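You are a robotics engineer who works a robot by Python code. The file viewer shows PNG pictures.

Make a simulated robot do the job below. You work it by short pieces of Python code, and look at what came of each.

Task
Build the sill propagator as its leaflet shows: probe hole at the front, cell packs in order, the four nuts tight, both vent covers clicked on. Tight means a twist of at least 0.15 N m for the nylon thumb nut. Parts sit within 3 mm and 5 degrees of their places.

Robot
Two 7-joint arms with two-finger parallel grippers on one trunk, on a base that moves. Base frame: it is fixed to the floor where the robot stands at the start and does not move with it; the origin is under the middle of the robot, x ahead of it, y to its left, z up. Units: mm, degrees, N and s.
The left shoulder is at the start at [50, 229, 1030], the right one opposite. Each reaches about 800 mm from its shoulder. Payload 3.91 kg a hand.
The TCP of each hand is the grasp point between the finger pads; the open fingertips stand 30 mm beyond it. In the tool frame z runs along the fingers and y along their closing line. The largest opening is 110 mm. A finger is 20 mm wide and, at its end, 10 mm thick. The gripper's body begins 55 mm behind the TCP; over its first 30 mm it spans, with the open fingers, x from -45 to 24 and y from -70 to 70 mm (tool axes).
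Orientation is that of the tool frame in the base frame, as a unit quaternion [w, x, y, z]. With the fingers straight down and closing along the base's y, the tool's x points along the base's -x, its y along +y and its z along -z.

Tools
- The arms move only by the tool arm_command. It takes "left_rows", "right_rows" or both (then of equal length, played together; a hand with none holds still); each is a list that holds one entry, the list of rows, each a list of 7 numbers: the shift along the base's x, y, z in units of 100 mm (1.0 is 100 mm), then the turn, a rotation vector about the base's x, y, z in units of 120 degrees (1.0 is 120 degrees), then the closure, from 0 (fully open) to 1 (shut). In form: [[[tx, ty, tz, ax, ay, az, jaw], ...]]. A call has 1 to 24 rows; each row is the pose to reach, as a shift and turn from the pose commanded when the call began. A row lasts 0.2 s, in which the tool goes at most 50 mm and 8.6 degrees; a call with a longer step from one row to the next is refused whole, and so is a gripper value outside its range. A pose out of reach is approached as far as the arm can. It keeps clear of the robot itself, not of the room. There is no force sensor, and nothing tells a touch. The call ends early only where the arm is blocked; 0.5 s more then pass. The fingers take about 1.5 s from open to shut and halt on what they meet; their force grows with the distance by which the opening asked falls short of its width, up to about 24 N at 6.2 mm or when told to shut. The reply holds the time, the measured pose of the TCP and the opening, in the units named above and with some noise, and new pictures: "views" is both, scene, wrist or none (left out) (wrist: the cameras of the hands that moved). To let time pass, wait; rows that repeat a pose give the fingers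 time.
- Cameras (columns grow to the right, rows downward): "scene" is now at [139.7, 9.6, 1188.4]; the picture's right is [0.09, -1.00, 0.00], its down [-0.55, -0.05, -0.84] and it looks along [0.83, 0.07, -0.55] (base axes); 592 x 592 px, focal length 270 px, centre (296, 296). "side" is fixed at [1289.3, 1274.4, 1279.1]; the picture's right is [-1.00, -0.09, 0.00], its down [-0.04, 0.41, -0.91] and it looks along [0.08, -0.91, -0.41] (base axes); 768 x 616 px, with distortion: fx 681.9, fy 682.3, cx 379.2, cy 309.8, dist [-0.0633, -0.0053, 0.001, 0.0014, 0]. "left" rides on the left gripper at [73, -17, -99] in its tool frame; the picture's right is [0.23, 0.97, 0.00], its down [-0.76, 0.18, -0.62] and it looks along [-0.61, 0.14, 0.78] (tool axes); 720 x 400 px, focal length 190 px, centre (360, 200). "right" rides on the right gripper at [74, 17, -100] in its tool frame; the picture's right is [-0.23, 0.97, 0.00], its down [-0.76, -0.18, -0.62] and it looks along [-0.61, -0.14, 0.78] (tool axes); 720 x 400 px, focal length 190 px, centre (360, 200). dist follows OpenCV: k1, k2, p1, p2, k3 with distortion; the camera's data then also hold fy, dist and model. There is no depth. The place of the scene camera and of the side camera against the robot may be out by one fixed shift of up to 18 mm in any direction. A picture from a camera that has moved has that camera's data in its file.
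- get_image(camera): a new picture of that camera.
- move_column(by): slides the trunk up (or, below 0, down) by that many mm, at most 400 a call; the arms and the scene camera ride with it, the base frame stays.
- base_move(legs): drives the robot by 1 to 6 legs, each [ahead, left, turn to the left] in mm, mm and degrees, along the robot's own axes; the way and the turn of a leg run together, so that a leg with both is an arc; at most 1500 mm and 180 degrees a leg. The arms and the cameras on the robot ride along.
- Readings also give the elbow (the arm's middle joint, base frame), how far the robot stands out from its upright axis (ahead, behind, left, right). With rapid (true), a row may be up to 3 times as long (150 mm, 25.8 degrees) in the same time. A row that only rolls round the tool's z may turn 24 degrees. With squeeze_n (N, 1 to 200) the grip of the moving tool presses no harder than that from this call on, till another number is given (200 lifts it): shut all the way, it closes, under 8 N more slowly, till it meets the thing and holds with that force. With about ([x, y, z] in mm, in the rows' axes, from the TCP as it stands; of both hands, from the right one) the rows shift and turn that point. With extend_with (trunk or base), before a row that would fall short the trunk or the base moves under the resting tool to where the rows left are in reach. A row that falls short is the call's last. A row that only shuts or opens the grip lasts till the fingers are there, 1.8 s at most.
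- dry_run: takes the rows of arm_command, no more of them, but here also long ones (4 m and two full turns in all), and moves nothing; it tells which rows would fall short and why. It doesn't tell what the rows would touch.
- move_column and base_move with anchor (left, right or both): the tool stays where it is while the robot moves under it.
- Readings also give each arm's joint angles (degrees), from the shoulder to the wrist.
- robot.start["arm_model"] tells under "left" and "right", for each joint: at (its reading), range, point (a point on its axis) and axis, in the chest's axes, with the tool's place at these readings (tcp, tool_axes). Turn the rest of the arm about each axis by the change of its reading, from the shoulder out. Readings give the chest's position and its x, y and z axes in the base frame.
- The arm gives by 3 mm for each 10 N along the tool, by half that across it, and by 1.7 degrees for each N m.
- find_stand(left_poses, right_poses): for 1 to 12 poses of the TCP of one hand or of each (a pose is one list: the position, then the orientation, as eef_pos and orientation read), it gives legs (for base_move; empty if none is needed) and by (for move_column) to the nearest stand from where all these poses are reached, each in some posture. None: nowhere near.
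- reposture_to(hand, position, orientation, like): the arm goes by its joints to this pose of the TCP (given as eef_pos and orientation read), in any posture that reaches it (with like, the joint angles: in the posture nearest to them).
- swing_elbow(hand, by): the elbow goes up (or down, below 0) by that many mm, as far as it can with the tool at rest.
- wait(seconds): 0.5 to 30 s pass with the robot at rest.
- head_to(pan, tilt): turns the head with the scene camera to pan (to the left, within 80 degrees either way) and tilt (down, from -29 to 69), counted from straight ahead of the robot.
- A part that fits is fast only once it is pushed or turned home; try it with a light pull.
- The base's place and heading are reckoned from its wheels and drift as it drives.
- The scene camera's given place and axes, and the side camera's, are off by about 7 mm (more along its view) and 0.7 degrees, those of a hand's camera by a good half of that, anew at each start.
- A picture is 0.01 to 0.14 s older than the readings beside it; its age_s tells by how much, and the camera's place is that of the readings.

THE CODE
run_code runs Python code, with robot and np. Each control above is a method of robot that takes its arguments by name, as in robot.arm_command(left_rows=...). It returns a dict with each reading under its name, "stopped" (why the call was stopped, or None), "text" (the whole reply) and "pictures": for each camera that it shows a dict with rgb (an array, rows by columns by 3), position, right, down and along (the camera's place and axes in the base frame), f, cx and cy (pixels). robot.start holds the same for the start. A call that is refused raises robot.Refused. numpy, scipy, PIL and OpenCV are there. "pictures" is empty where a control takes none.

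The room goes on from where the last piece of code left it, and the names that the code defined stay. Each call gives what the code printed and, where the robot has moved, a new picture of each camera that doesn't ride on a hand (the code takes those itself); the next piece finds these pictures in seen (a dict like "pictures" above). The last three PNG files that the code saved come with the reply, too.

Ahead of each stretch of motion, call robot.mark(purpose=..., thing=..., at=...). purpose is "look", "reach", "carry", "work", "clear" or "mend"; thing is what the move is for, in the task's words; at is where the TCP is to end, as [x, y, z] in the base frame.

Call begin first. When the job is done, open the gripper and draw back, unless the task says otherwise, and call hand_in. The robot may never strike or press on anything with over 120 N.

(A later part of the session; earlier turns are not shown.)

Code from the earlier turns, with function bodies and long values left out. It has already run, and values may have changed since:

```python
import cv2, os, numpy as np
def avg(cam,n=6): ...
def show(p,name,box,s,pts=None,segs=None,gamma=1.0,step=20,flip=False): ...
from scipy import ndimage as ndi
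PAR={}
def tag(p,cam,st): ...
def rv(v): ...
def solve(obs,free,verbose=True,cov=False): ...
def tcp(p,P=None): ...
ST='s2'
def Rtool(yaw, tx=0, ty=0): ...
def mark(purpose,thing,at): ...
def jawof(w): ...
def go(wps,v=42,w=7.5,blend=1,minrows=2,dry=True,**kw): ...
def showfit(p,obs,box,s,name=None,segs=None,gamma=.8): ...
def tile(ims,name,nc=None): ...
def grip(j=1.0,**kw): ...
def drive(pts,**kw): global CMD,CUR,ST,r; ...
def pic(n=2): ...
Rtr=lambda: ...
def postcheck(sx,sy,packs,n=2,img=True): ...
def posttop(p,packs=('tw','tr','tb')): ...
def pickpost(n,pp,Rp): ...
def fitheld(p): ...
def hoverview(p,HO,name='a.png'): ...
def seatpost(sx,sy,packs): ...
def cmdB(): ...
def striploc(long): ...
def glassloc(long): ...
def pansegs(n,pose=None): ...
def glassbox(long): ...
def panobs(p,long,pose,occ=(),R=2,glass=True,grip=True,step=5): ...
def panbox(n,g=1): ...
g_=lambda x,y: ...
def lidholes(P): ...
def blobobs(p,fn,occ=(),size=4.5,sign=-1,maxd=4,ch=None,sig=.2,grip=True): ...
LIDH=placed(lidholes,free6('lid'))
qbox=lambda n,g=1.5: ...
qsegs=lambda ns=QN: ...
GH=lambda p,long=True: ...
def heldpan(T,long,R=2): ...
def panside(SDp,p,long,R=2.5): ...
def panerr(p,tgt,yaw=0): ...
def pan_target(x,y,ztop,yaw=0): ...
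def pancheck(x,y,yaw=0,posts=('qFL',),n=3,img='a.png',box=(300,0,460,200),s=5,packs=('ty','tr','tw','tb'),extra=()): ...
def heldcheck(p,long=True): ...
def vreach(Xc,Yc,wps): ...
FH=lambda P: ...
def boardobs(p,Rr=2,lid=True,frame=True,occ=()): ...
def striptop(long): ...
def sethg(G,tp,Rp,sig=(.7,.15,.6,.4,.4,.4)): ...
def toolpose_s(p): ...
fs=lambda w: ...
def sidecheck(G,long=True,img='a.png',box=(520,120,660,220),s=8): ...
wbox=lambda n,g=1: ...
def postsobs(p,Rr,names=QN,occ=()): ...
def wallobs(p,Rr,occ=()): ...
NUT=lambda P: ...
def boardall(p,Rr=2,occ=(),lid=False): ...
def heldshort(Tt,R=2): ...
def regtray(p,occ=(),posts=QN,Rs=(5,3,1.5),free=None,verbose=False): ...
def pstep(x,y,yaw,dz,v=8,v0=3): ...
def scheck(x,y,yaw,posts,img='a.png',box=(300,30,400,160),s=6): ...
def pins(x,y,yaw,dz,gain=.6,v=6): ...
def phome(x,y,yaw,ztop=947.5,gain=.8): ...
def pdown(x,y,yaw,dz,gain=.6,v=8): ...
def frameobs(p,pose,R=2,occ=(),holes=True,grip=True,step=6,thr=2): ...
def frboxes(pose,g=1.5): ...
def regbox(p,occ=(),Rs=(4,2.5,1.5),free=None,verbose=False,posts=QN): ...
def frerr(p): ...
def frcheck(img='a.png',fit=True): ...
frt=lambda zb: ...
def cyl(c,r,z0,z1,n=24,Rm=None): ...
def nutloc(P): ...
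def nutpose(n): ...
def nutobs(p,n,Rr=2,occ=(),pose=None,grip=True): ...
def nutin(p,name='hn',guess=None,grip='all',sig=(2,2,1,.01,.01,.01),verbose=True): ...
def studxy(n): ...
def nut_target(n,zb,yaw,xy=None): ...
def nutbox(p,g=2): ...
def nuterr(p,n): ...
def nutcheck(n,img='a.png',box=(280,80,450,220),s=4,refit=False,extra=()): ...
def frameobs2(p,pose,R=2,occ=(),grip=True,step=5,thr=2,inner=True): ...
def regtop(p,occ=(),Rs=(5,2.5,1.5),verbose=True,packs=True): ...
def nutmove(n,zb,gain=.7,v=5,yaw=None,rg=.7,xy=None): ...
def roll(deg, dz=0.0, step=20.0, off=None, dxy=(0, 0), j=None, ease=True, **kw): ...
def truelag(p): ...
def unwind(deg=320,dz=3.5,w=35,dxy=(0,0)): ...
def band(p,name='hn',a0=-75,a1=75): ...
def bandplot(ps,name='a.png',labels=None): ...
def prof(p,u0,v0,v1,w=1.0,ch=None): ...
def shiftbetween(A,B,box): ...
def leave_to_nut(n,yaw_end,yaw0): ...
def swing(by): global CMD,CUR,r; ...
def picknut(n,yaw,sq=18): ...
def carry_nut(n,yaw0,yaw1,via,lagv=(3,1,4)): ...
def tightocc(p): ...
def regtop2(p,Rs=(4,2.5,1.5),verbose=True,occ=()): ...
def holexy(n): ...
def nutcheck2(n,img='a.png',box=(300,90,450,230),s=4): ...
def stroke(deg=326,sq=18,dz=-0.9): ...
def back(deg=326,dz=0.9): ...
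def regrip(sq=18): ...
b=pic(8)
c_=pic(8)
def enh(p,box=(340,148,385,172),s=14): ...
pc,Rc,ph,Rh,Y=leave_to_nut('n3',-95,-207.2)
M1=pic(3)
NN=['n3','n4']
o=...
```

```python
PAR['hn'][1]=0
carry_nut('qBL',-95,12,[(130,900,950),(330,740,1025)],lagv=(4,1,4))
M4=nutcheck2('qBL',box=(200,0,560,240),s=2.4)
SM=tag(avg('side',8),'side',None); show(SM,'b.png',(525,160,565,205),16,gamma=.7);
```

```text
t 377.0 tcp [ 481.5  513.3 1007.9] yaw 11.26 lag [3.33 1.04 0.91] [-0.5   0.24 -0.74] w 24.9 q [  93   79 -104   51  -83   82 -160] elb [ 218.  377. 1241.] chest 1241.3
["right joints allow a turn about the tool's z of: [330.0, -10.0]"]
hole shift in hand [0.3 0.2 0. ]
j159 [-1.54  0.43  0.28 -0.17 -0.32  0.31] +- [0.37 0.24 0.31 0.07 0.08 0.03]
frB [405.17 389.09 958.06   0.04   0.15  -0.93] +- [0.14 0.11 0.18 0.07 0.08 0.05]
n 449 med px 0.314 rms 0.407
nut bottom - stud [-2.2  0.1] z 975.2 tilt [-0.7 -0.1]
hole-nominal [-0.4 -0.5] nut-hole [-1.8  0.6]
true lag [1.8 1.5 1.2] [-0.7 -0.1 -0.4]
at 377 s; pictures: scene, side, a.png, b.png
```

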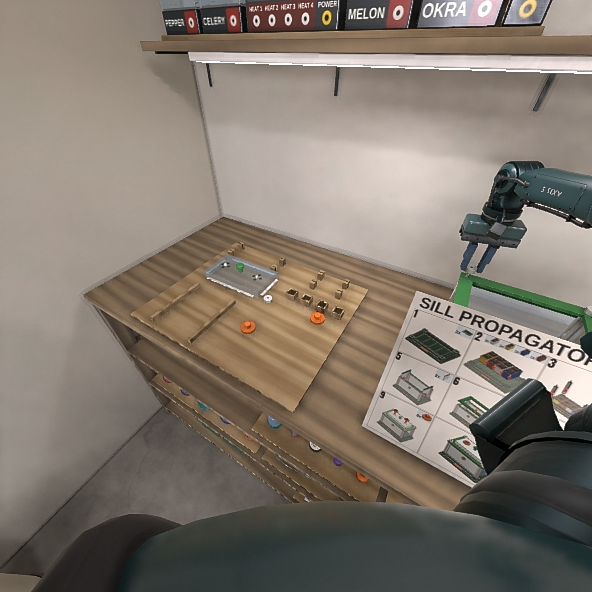

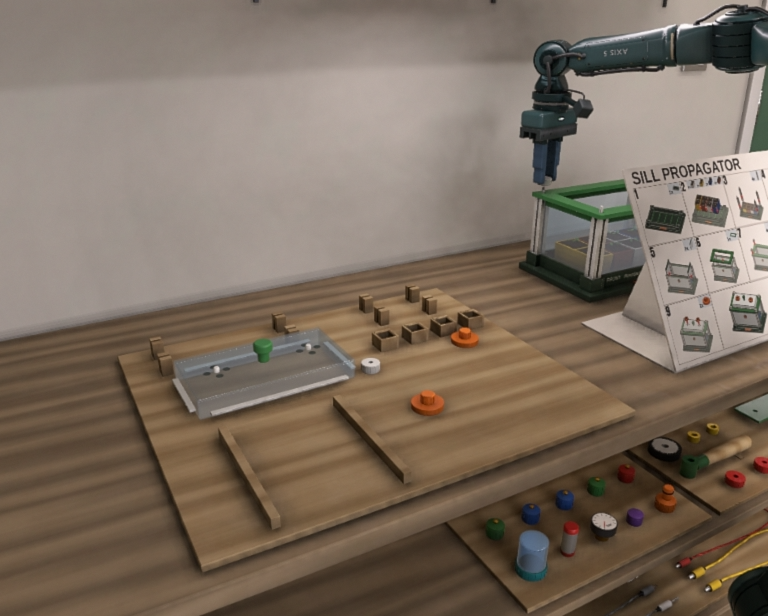

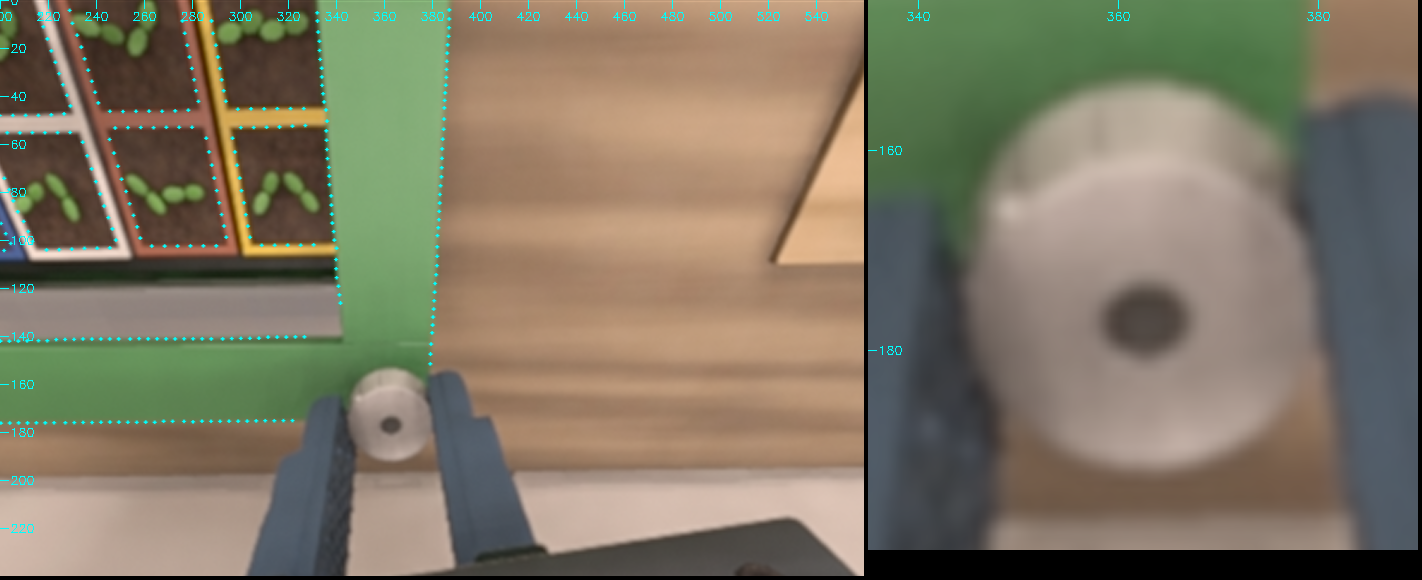

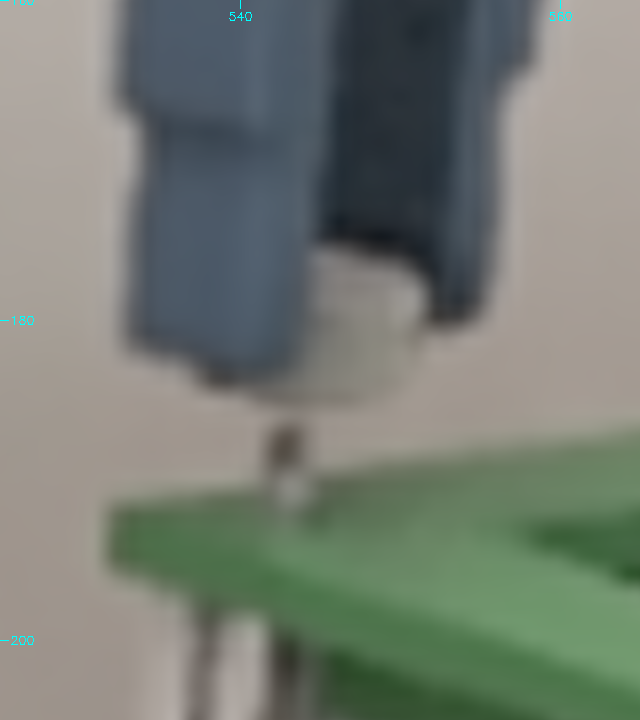

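```python
pc,Rc=cmdB()
go([(pc+[1.5,-0.2,-2],rv([.4,0,0])@Rc,None,1.5)])
M5=nutcheck2('qBL',img=None)
SM=tag(avg('side',8),'side',None); show(SM,'b.png',(525,160,565,205),16,gamma=.7);
```

```text
t 377.6 tcp [ 481.4  514.5 1007.8] yaw 11.21 lag [1.7  2.42 2.81] [-0.51  0.46 -0.78] w 24.9 q [  93   79 -104   51  -82   82 -160] elb [ 220.  382. 1242.] chest 1241.3
hole shift in hand [0.3 0.2 0. ]
j160 [-0.45 -0.09 -0.31 -0.09 -0.26  0.32] +- [0.36 0.24 0.31 0.07 0.08 0.03]
frB [405.09 389.14 958.01  -0.     0.11  -0.94] +- [0.14 0.11 0.18 0.07 0.09 0.05]
n 446 med px 0.3 rms 0.417
nut bottom - stud [-1.4  1. ] z 974.5 tilt [-0.2  0.2]
hole-nominal [-0.4 -0.4] nut-hole [-0.9  1.5]
true lag [1.2 2.3 2.5] [-0.6  0.2 -0.5]
at 378 s; pictures: scene, side, b.png
```

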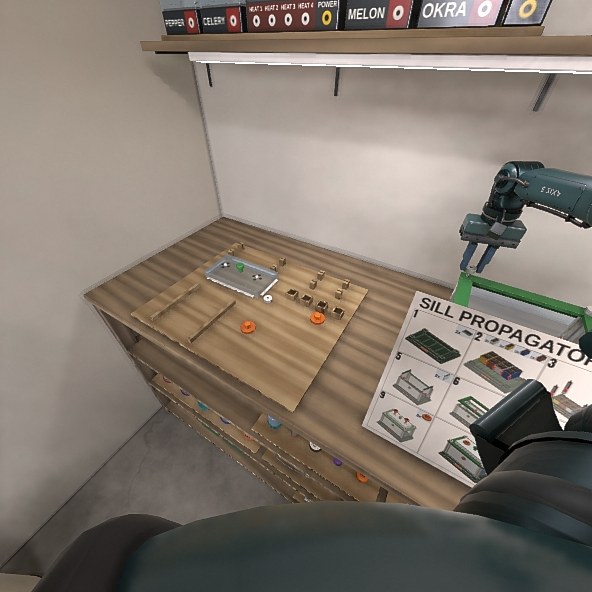

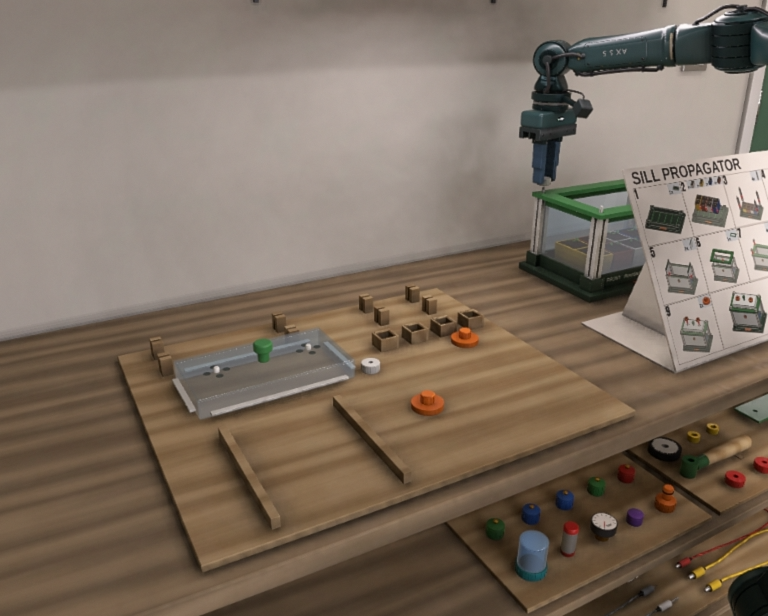

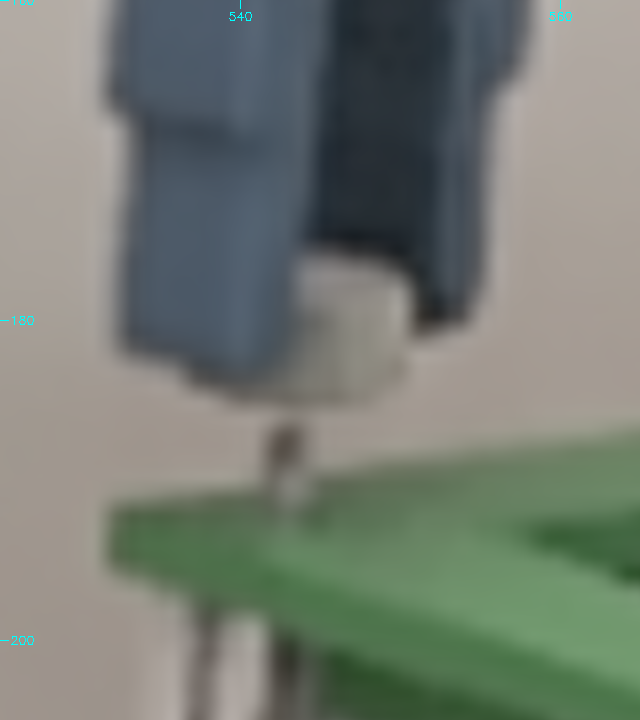

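```python
pc,Rc=cmdB()
go([(pc+[0.8,-0.8,-2],Rc,None,2),(pc+[0.8,-0.8,-14.5],Rc,None,3.5)])
M6=nutcheck2('qBL',img='a.png')
SM=tag(avg('side',8),'side',None); show(SM,'b.png',(525,160,565,205),16,gamma=.7);
```

```text
t 379.1 tcp [484.1 513.5 996.3] yaw 11.16 lag [3.61 2.25 5.76] [-0.32  0.5  -0.84] w 24.9 q [  90   78 -104   49  -80   80 -162] elb [ 219.  381. 1239.] chest 1241.4
hole shift in hand [0.3 0.2 0. ]
j161 [-2.57 -0.69 -1.04 -0.12 -0.4   0.35] +- [0.34 0.21 0.29 0.06 0.08 0.03]
frB [404.96 389.09 958.17   0.03   0.25  -0.95] +- [0.13 0.1  0.18 0.06 0.09 0.04]
n 456 med px 0.257 rms 0.395
nut bottom - stud [-0.6 -0.4] z 962.26 tilt [-0.1  0.1]
hole-nominal [-0.5 -0.5] nut-hole [-0.1  0.1]
true lag [1.2 1.6 4.8] [-0.5  0.1 -0.5]
at 379 s; pictures: scene, side, a.png, b.png
```

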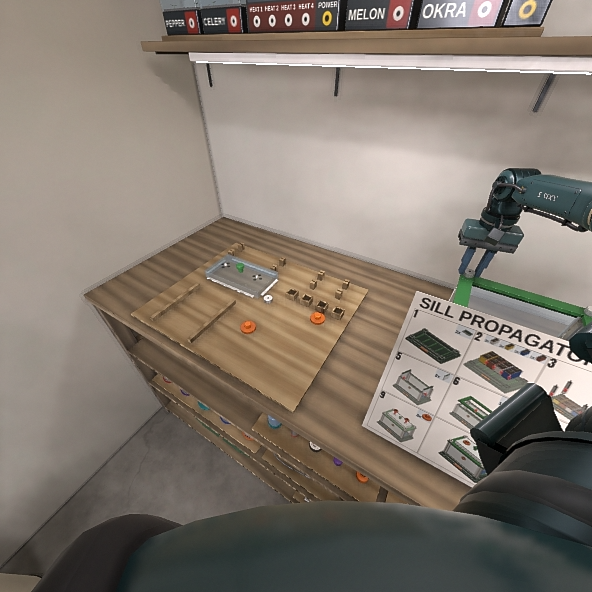

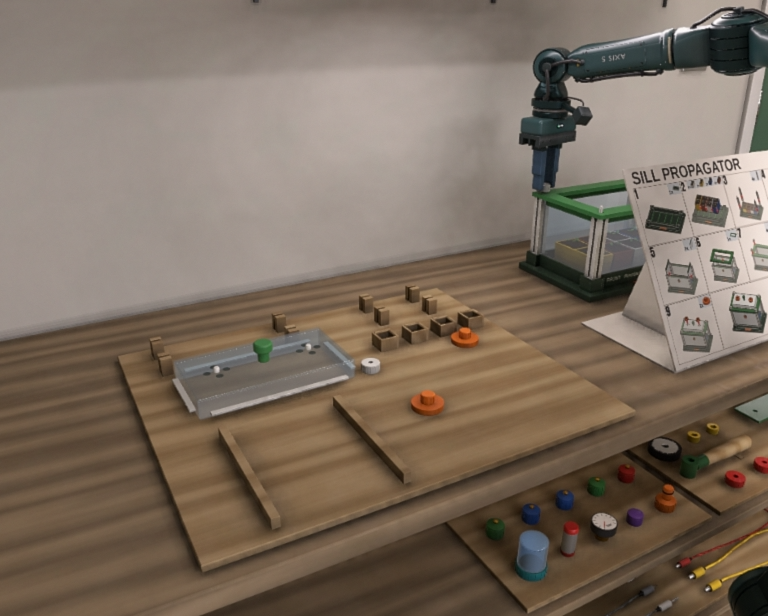

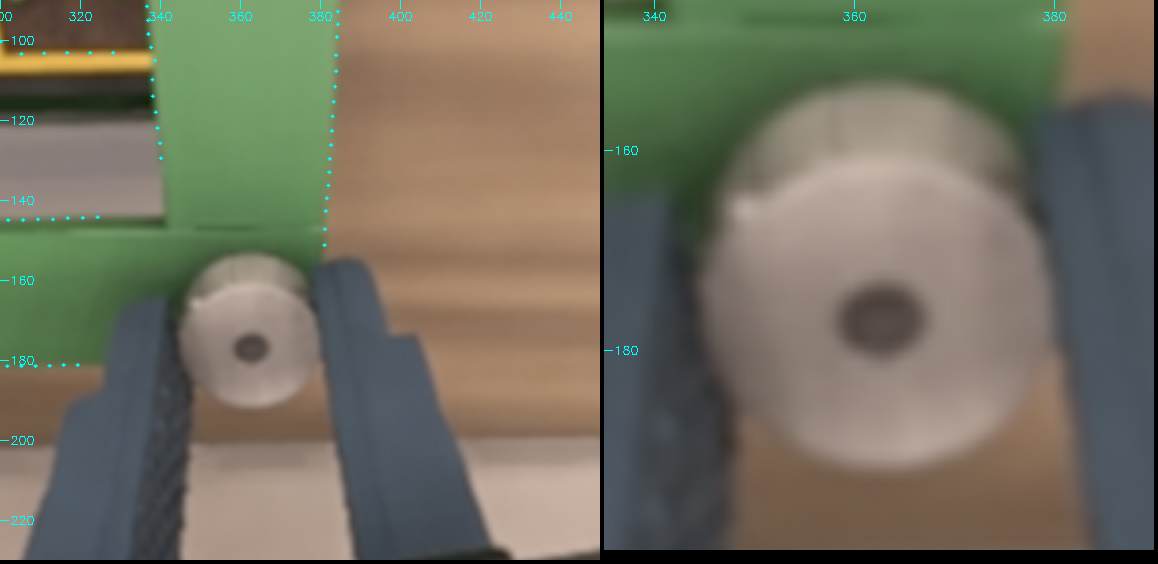

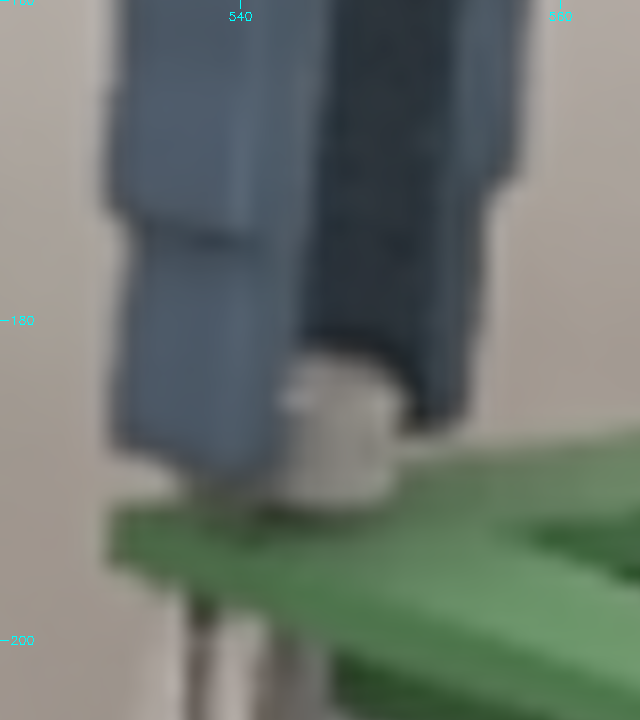

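```python
mark('work','thumb nut',tcp(M6)[0]-[0,0,4])
roll(326,dz=-1.0,step=22.5); b=pic(4)
c_=back(326,-0.3)
BLp=[M6,b,c_]
SM2=tag(avg('side',8),'side',None)
tile([show(p,None,(335,140,390,200),7,gamma=.8) for p in BLp]+[show(SM2,None,(522,160,565,205),9.3,gamma=.7)],'a.png',4)
```

```text
t 382.8 tcp [484.9 513.6 994.2] yaw 45.34 lag [4.28 2.53 4.72] [-0.76 -0.15 -0.66] w 25.0 q [  97   78 -114   50  -78   78  165] elb [ 217.  380. 1240.] chest 1240.6
t 387.1 tcp [483.9 513.7 993.9] yaw 11.78 lag [3.34 2.69 4.68] [-0.61  0.56 -0.22] w 35.0 q [  89   78 -103   49  -81   80 -162] elb [ 221.  384. 1238.] chest 1241.2
hn [ 0.66  1.09 19.3   0.   -0.   -0.  ] +- [0.19 0.06 0.32 0.01 0.01 0.01]
n 62 med px 0.128 rms 0.183
at 387 s; pictures: scene, side, a.png
```

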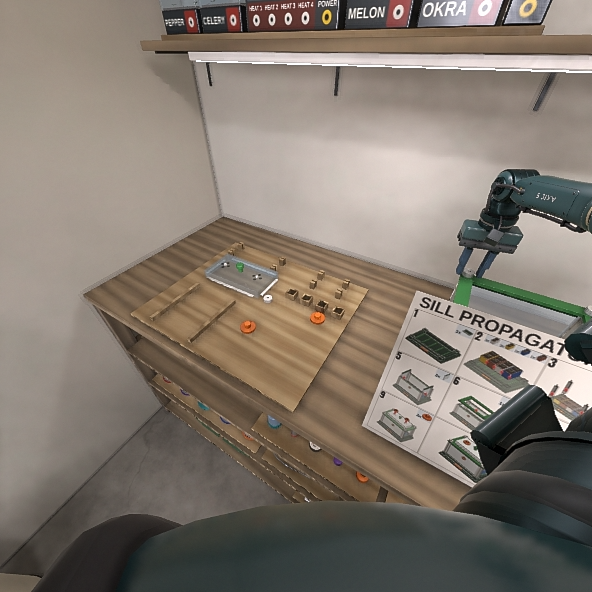

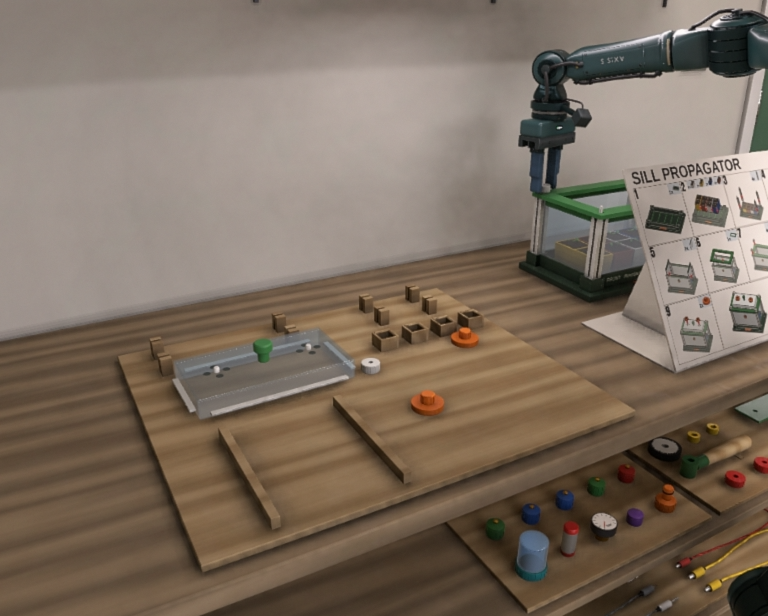

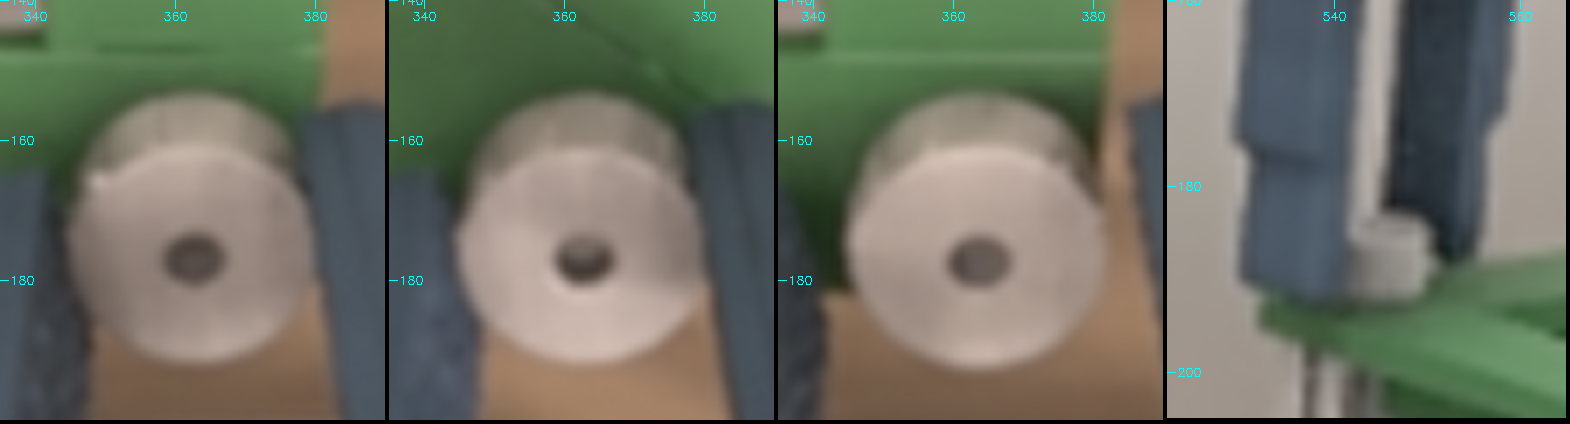

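```python
for k in range(3):
    a=regrip(); roll(326,dz=-0.9,off=(0,0),step=22.5); b=pic(4); c_=back(326,0.2); BLp+=[a,b,c_]
    assert np.abs(PAR['hn'][:2]).max()<3
SM3=tag(avg('side',8),'side',None)
tile([show(p,None,(335,140,390,200),5,gamma=.8) for p in BLp[3:]]+[show(SM3,None,(522,160,565,205),6.6,gamma=.7)],'a.png',5)
```

```text
t 387.8 tcp [484.5 512.3 993. ] yaw 11.36 lag [3.96 1.26 3.78] [-0.73  0.56 -0.64] w 24.9 q [  89   78 -103   49  -81   80 -162] elb [ 221.  384. 1238.] chest 1241.2
t 391.4 tcp [484.1 513.2 992.3] yaw 45.43 lag [3.49 2.1  3.98] [-0.57  0.28 -0.57] w 24.9 q [  95   78 -112   50  -78   78  164] elb [ 220.  385. 1242.] chest 1241.5
t 395.8 tcp [485.2 512.7 991.7] yaw 11.32 lag [4.66 1.6  3.24] [-0.63  0.59 -0.68] w 35.0 q [  89   78 -103   48  -80   80 -162] elb [ 220.  384. 1234.] chest 1240.7
hn [ 1.66  0.17 19.23  0.    0.    0.  ] +- [0.19 0.07 0.32 0.01 0.01 0.01]
n 62 med px 0.134 rms 0.234
t 397.4 tcp [484.2 512.3 991.1] yaw 11.43 lag [4.31 1.42 2.56] [-0.53  0.35 -0.57] w 24.2 q [  89   78 -103   49  -81   80 -162] elb [ 220.  382. 1235.] chest 1240.7
t 401.0 tcp [484.4 511.3 991. ] yaw 45.41 lag [4.52 0.38 3.36] [-0.6  -0.09 -0.59] w 23.9 q [  94   78 -110   50  -79   78  165] elb [ 218.  382. 1244.] chest 1241.5
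t 405.3 tcp [482.9 512.8 990.9] yaw 11.56 lag [3.1  1.89 3.11] [-0.72  0.39 -0.44] w 35.3 q [  87   78 -101   49  -82   80 -161] elb [ 220.  380. 1232.] chest 1241.8
hn [ 0.96 -0.43 19.53  0.    0.    0.  ] +- [0.19 0.07 0.33 0.01 0.01 0.01]
n 62 med px 0.157 rms 0.264
t 406.3 tcp [483.  512.8 990.7] yaw 11.6 lag [3.19 1.91 2.91] [-0.7   0.38 -0.4 ] w 24.0 q [  87   78 -101   49  -82   80 -162] elb [ 220.  380. 1232.] chest 1241.8
t 409.9 tcp [483.7 511.7 990.3] yaw 45.5 lag [3.83 0.84 3.36] [-0.73  0.29 -0.5 ] w 23.4 q [ 84  79 -98  50 -82  80 165] elb [ 220.  383. 1235.] chest 1244.9
t 414.2 tcp [483.5 511.5 989.9] yaw 11.57 lag [3.66 0.6  2.78] [-0.64  0.48 -0.43] w 34.6 q [  82   78  -94   49  -83   80 -162] elb [ 219.  383. 1235.] chest 1244.4
hn [ 1.15  0.3  19.68  0.    0.   -0.  ] +- [0.19 0.07 0.33 0.01 0.01 0.01]
n 62 med px 0.163 rms 0.251
at 414 s; pictures: scene, side, a.png
```

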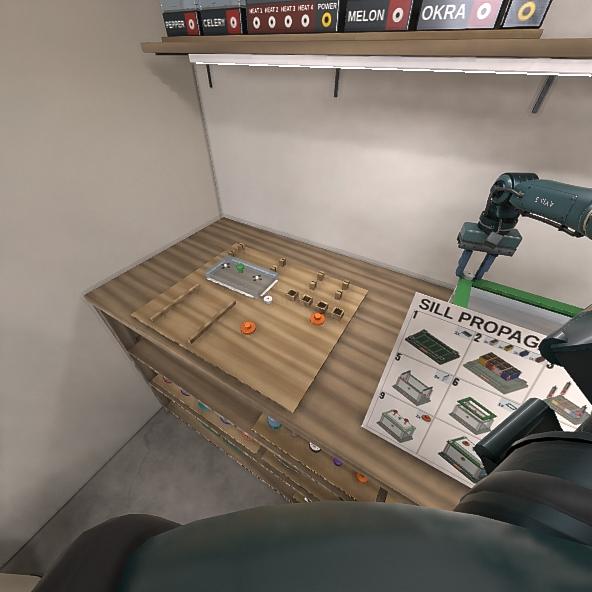

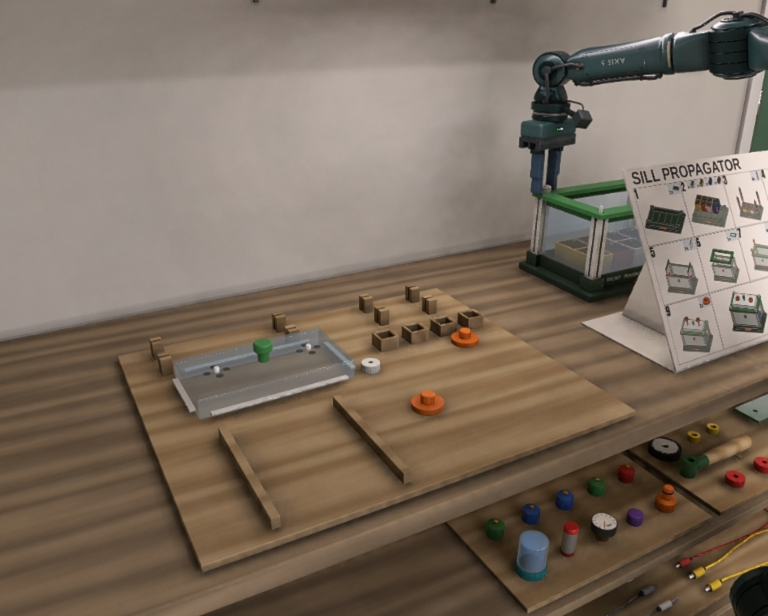

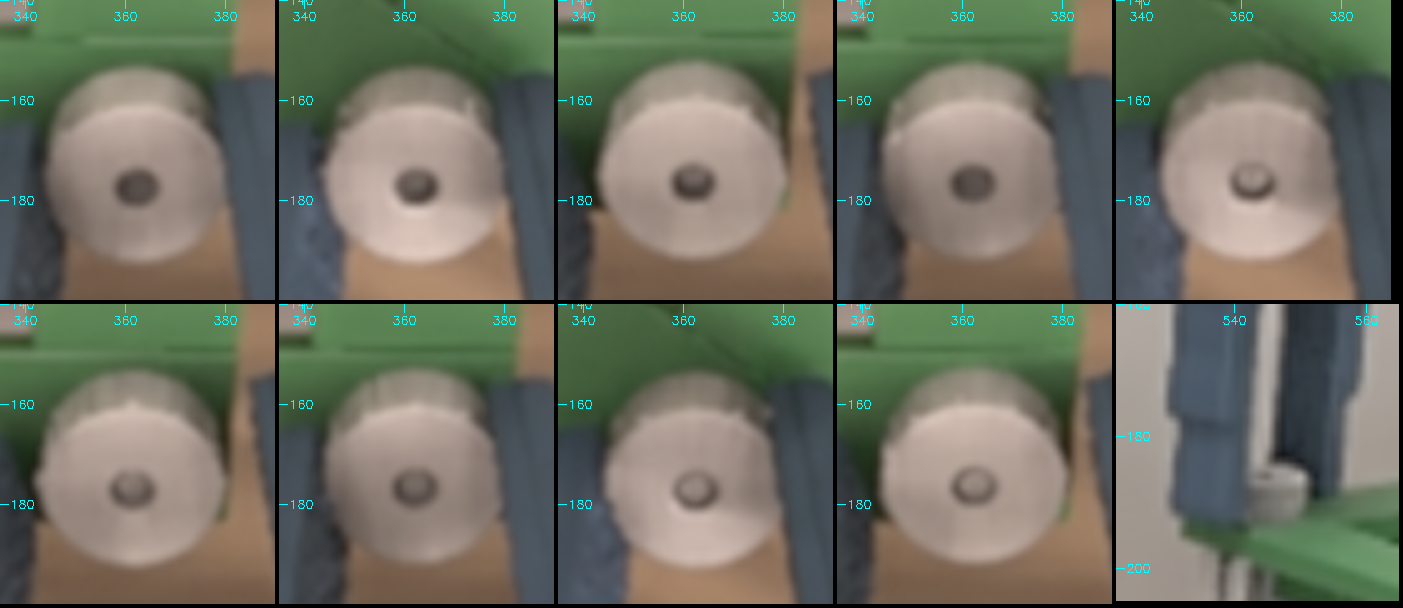

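```python
a=regrip()
roll(200,dz=-0.3,off=(0,0),step=20); b=pic(8); o=regtop2(b); truelag(b)
roll(14,dz=0,off=(0,0),step=7); c_=pic(8); o=regtop2(c_); truelag(c_)
PAR['hn'][1]=0
bandplot([a,b,c_],'a.png')
tile([enh(p,s=11) for p in (a,b,c_)]+[show(p,None,(340,148,385,196),11,gamma=.7) for p in (a,b,c_)],'b.png',3)
```

```text
t 415.1 tcp [483.5 511.6 989.9] yaw 11.55 lag [3.62 0.67 2.78] [-0.66  0.49 -0.45] w 24.8 q [  82   78  -94   49  -83   80 -162] elb [ 219.  383. 1235.] chest 1244.4
t 417.9 tcp [484.2 513.  990.1] yaw 171.44 lag [4.37 2.12 3.33] [ 0.43 -0.55 -0.56] w 25.1 q [ 79  80 -92  51 -84  79  39] elb [ 216.  375. 1232.] chest 1247.6
j174 [ 1.16  0.38  2.39  0.11 -0.03  0.28] +- [0.44 0.39 0.31 0.08 0.09 0.05]
frB [406.56 389.21 958.77  -0.1   -0.08  -0.67] +- [0.25 0.19 0.18 0.08 0.08 0.06]
n 338 med px 0.178 rms 0.295
true lag [5.5 2.5 5.7] [ 0.5 -0.6 -0.3]
t 418.8 tcp [483.7 512.5 991.2] yaw 157.43 lag [3.83 1.64 4.38] [ 0.35 -0.75 -0.58] w 23.7 q [ 79  80 -91  51 -84  79  54] elb [ 217.  377. 1232.] chest 1247.6
j175 [ 0.52  0.18  1.    0.01 -0.1   0.1 ] +- [0.37 0.39 0.25 0.07 0.08 0.05]
frB [405.28 389.1  958.2    0.13  -0.06  -1.01] +- [0.22 0.21 0.17 0.08 0.08 0.06]
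n 356 med px 0.165 rms 0.304
true lag [4.3 1.8 5.4] [ 0.4 -0.8 -0.5]
at 419 s; pictures: scene, side, a.png, b.png
```

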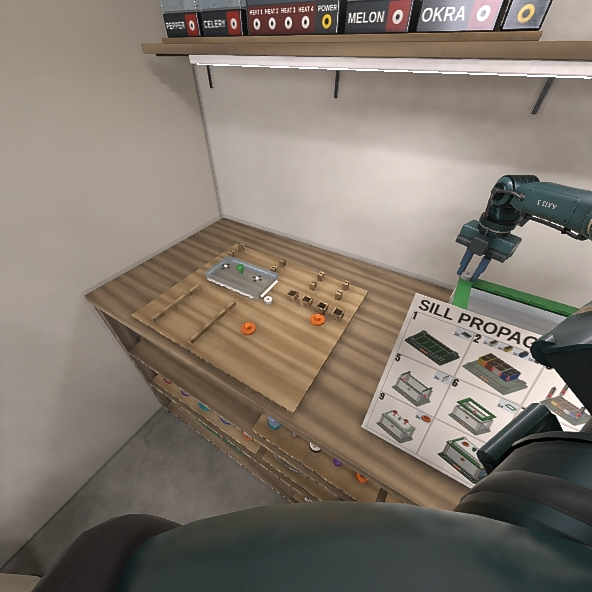

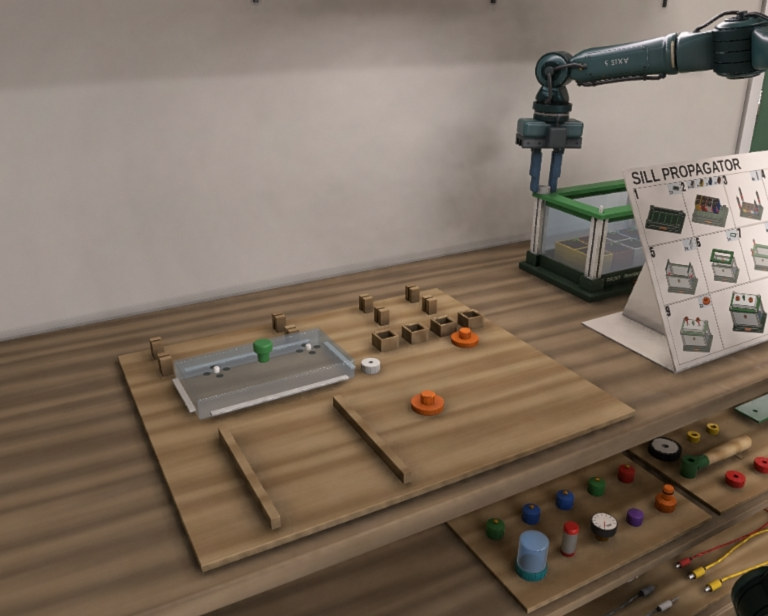

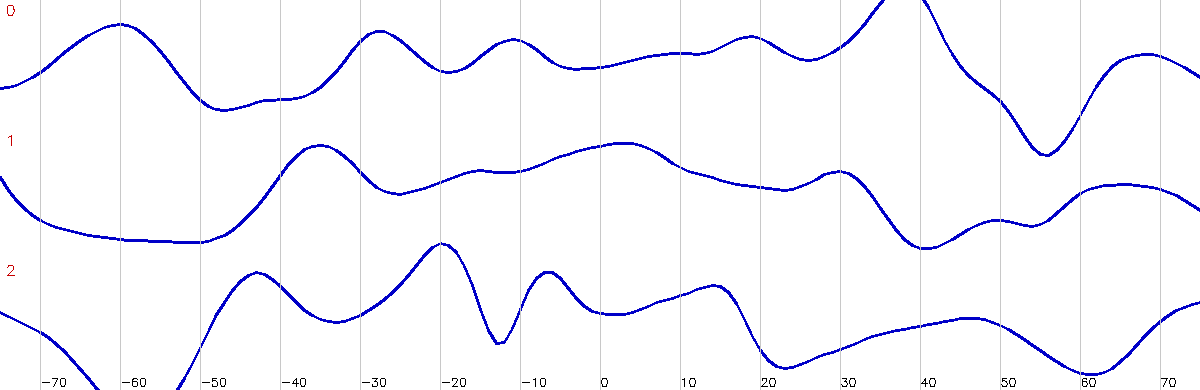

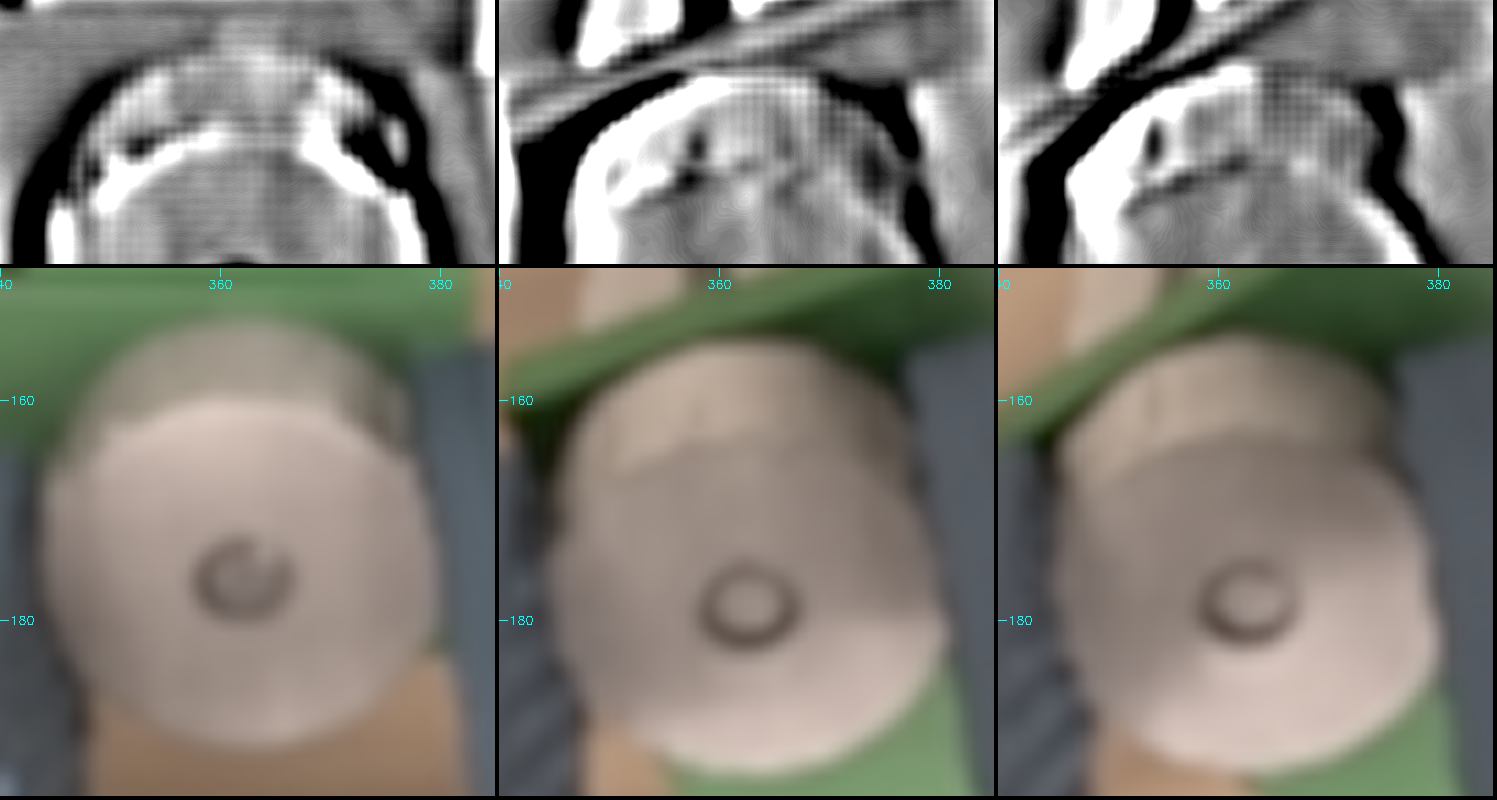

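```python
pc,Rc=cmdB()
mark('clear','thumb nut',pc+[-60,60,50])
grip(jawof(38))
go([(pc+[0,0,24],Rc,None,24),(pc+[-70,50,55],Rtool(-165),None)],v=40,w=8)
K0=pic(4)
nn=PAR['n4']; mark('reach','last thumb nut',(nn[0],nn[1],841))
K1=drive([(-303,822,None)])
tile([show(K0,None,(100,0,620,290),1.5),show(K1,None,(100,0,620,290),1.5)],'a.png')
```

```text
t 419.7 tcp [483.8 513.  990. ] yaw 157.27 lag [3.94 2.09 3.22] [ 0.29 -0.66 -0.73] w 38.0 q [ 79  80 -91  51 -84  79  54] elb [ 217.  377. 1232.] chest 1247.6
t 421.6 tcp [ 414.   562.9 1045.4] yaw -165.69 lag [4.19 1.98 3.58] [ 0.62 -0.62 -0.7 ] w 38.0 q [ 84  86 -86  77 -90  88  36] elb [ 209.  341. 1243.] chest 1247.6
legs [[250.9, 142.3, 0.0]] here [-299.6  816.7   60.1]
t 423.8 tcp [ 419.5  846.9 1045.6] yaw -165.91 lag [4.2  1.96 3.57] [ 0.62 -0.62 -0.7 ] w 38.0 q [ 84  86 -86  77 -90  88  36] elb [ 214.  625. 1243.] chest 1246.2
at 424 s; pictures: scene, side, a.png
```

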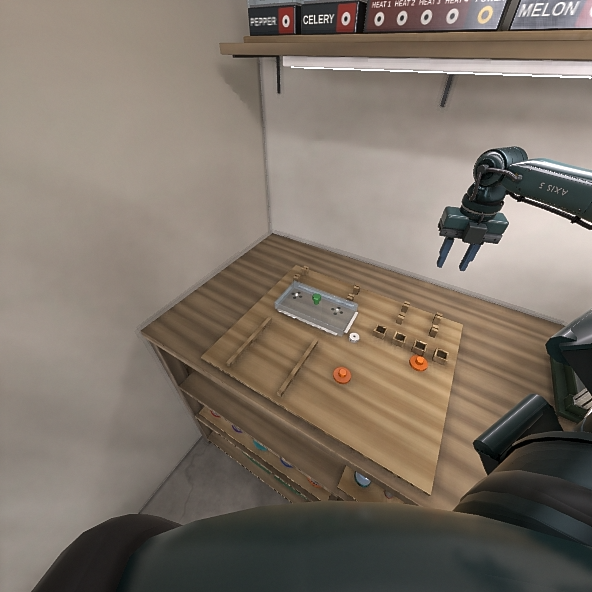

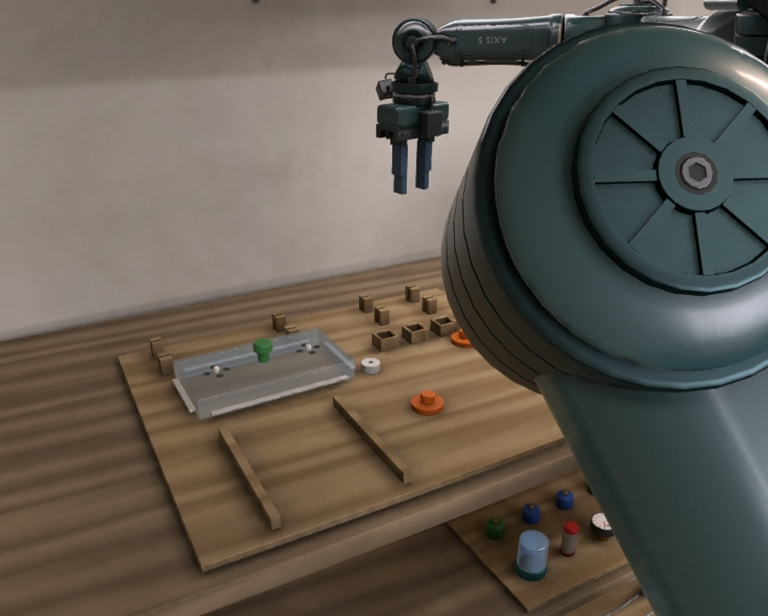

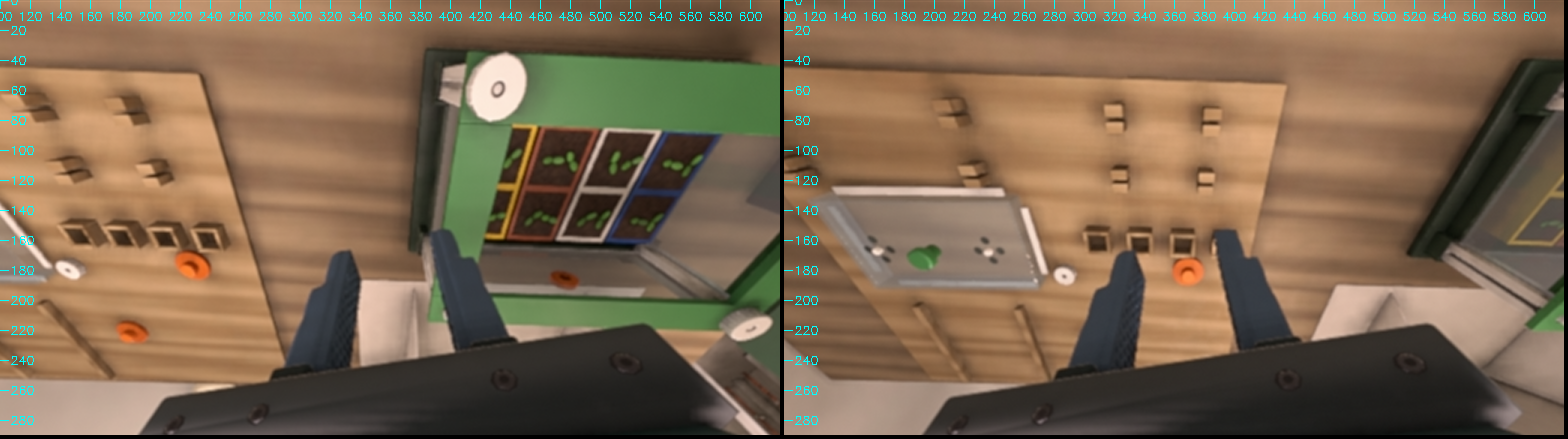

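```python
NN=['n4']
for k in range(2):
    o=blobobs(K1,NUT,size=2.5,maxd=6)+blobobs(K1,LIDH,size=3.5,maxd=4 if k else 3); solve(o,[ST],verbose=k==1)
print([len(x['uv']) for x in o],tcp(K1)[0])
ph=np.array([nn[0],nn[1],872])-[4.5,1.5,3.5]
go([(ph+[25,-25,55],Rtool(-105),None),(ph,Rtool(-89.5),jawof(40),30)],w=8)
M1=pic(3)
for Rr in (4,1.5):
    o=nutobs(M1,'n4',Rr)+blobobs(M1,LIDH,size=3.5,maxd=4); solve(o,[M1['jit']],verbose=(Rr<2))
print(tcp(M1)[0],PAR['n4']); truelag(M1); VP2=M1
showfit(M1,o,(100,0,620,280),2.6,'a.png');
```

```text
s11 [ 1.   -2.84  0.46] +- [0.58 1.12 0.1 ]
n 18 med px 0.155 rms 0.211
[1, 8] [ 418.1  845.7 1045.6]
t 427.4 tcp [276.5 995.8 874.2] yaw -90.17 lag [5.39 0.78 5.71] [ 0.44  0.28 -0.68] w 40.1 q [ 68  65 -95  87 -98  65  -6] elb [ 229.  727. 1192.] chest 1248.6
j178 [-0.69  1.33 -2.3   0.06  0.04 -0.07] +- [0.37 0.31 0.23 0.13 0.14 0.08]
n 49 med px 0.203 rms 0.43
[275.8 997.1 871.9] [275.7 996.5 820.5]
true lag [4.7 2.1 3.4] [ 0.5  0.3 -0.7]
at 427 s; pictures: scene, side, a.png
```

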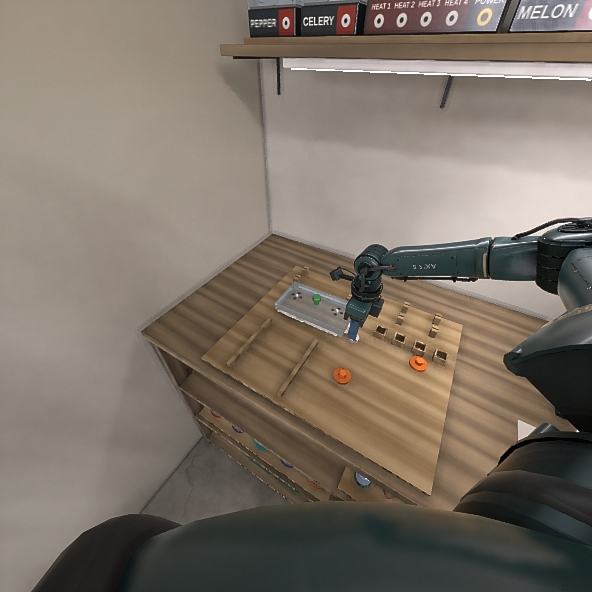

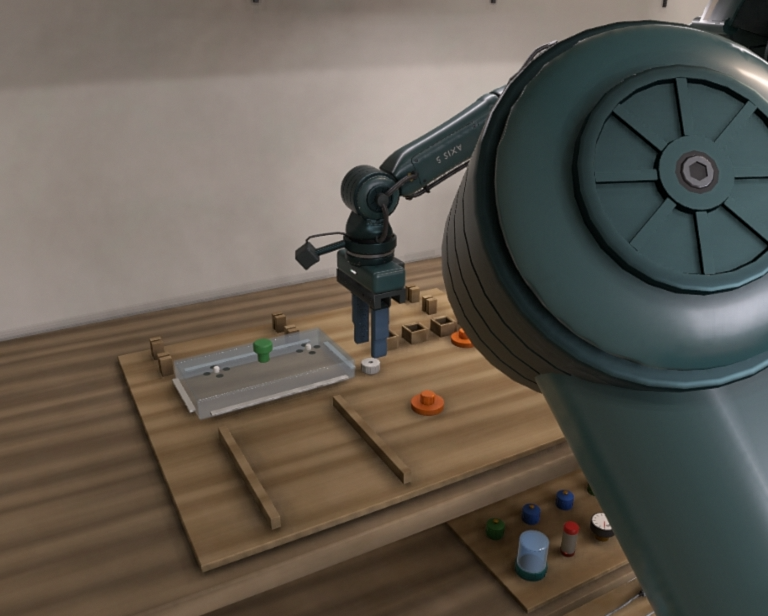

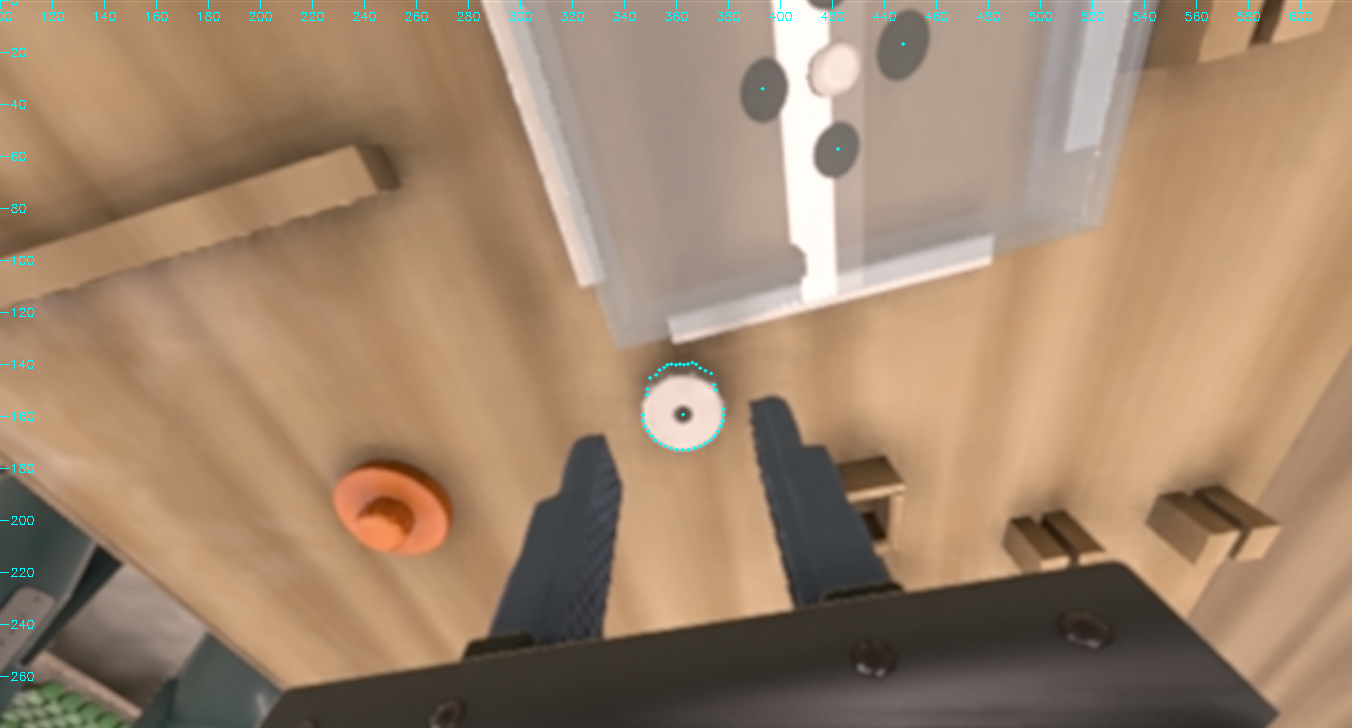

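```python
M3=picknut('n4',-90)
assert 23<M3['w']<26.5
PAR['hn'][1]=0
carry_nut('qFL',-90,-4,[(300,930,965),(348,720,1030)],lagv=(3,1,3))
M4=nutcheck2('qFL',img='b.png',box=(160,60,480,280),s=3)
```

```text
t 428.6 tcp [276.  995.3 841.5] yaw -89.64 lag [4.96 0.72 4.59] [ 0.53  0.35 -0.39] w 34.7 q [ 65  62 -96  83 -99  61  -7] elb [ 227.  740. 1178.] chest 1248.6
hn [ 0.12  1.23 19.19  0.   -0.    0.  ] +- [0.21 0.07 0.34 0.01 0.01 0.01]
n 55 med px 0.08 rms 0.193
t 429.6 tcp [274.1 994.7 841. ] yaw -89.65 lag [3.11 0.11 4.17] [ 0.52  0.57 -0.4 ] w 24.7 q [ 65  62 -96  83 -99  61  -7] elb [ 228.  738. 1179.] chest 1248.6
hn [ 0.54 -0.   19.31  0.   -0.    0.  ] +- [0.22 0.09 0.35 0.01 0.01 0.01]
n 36 med px 0.135 rms 0.398
t 433.0 tcp [ 331.1  517.9 1010.2] yaw -4.73 lag [0.94 2.61 4.3 ] [-0.43  0.69 -0.74] w 24.7 q [  83  131  -98   87  -85   78 -159] elb [  45.  458. 1266.] chest 1246.9
["right joints allow a turn about the tool's z of: [360.0, -10.0]"]
hole shift in hand [ 0.1 -0.1 -0. ]
j181 [-0.4   1.02  0.55  0.03  0.25 -0.32] +- [0.56 0.48 0.45 0.09 0.1  0.06]
frB [405.07 389.05 957.62   0.01  -0.04  -1.24] +- [0.29 0.29 0.24 0.08 0.1  0.07]
n 214 med px 0.319 rms 0.456
nut bottom - stud [-3.   2.4] z 979.87 tilt [-0.4  0.9]
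hole-nominal [ 0.2 -0.7] nut-hole [-3.2  3.1]
true lag [0.5 3.6 4.8] [-0.4  0.9 -1.1]
at 433 s; pictures: scene, side, a.png, b.png
```

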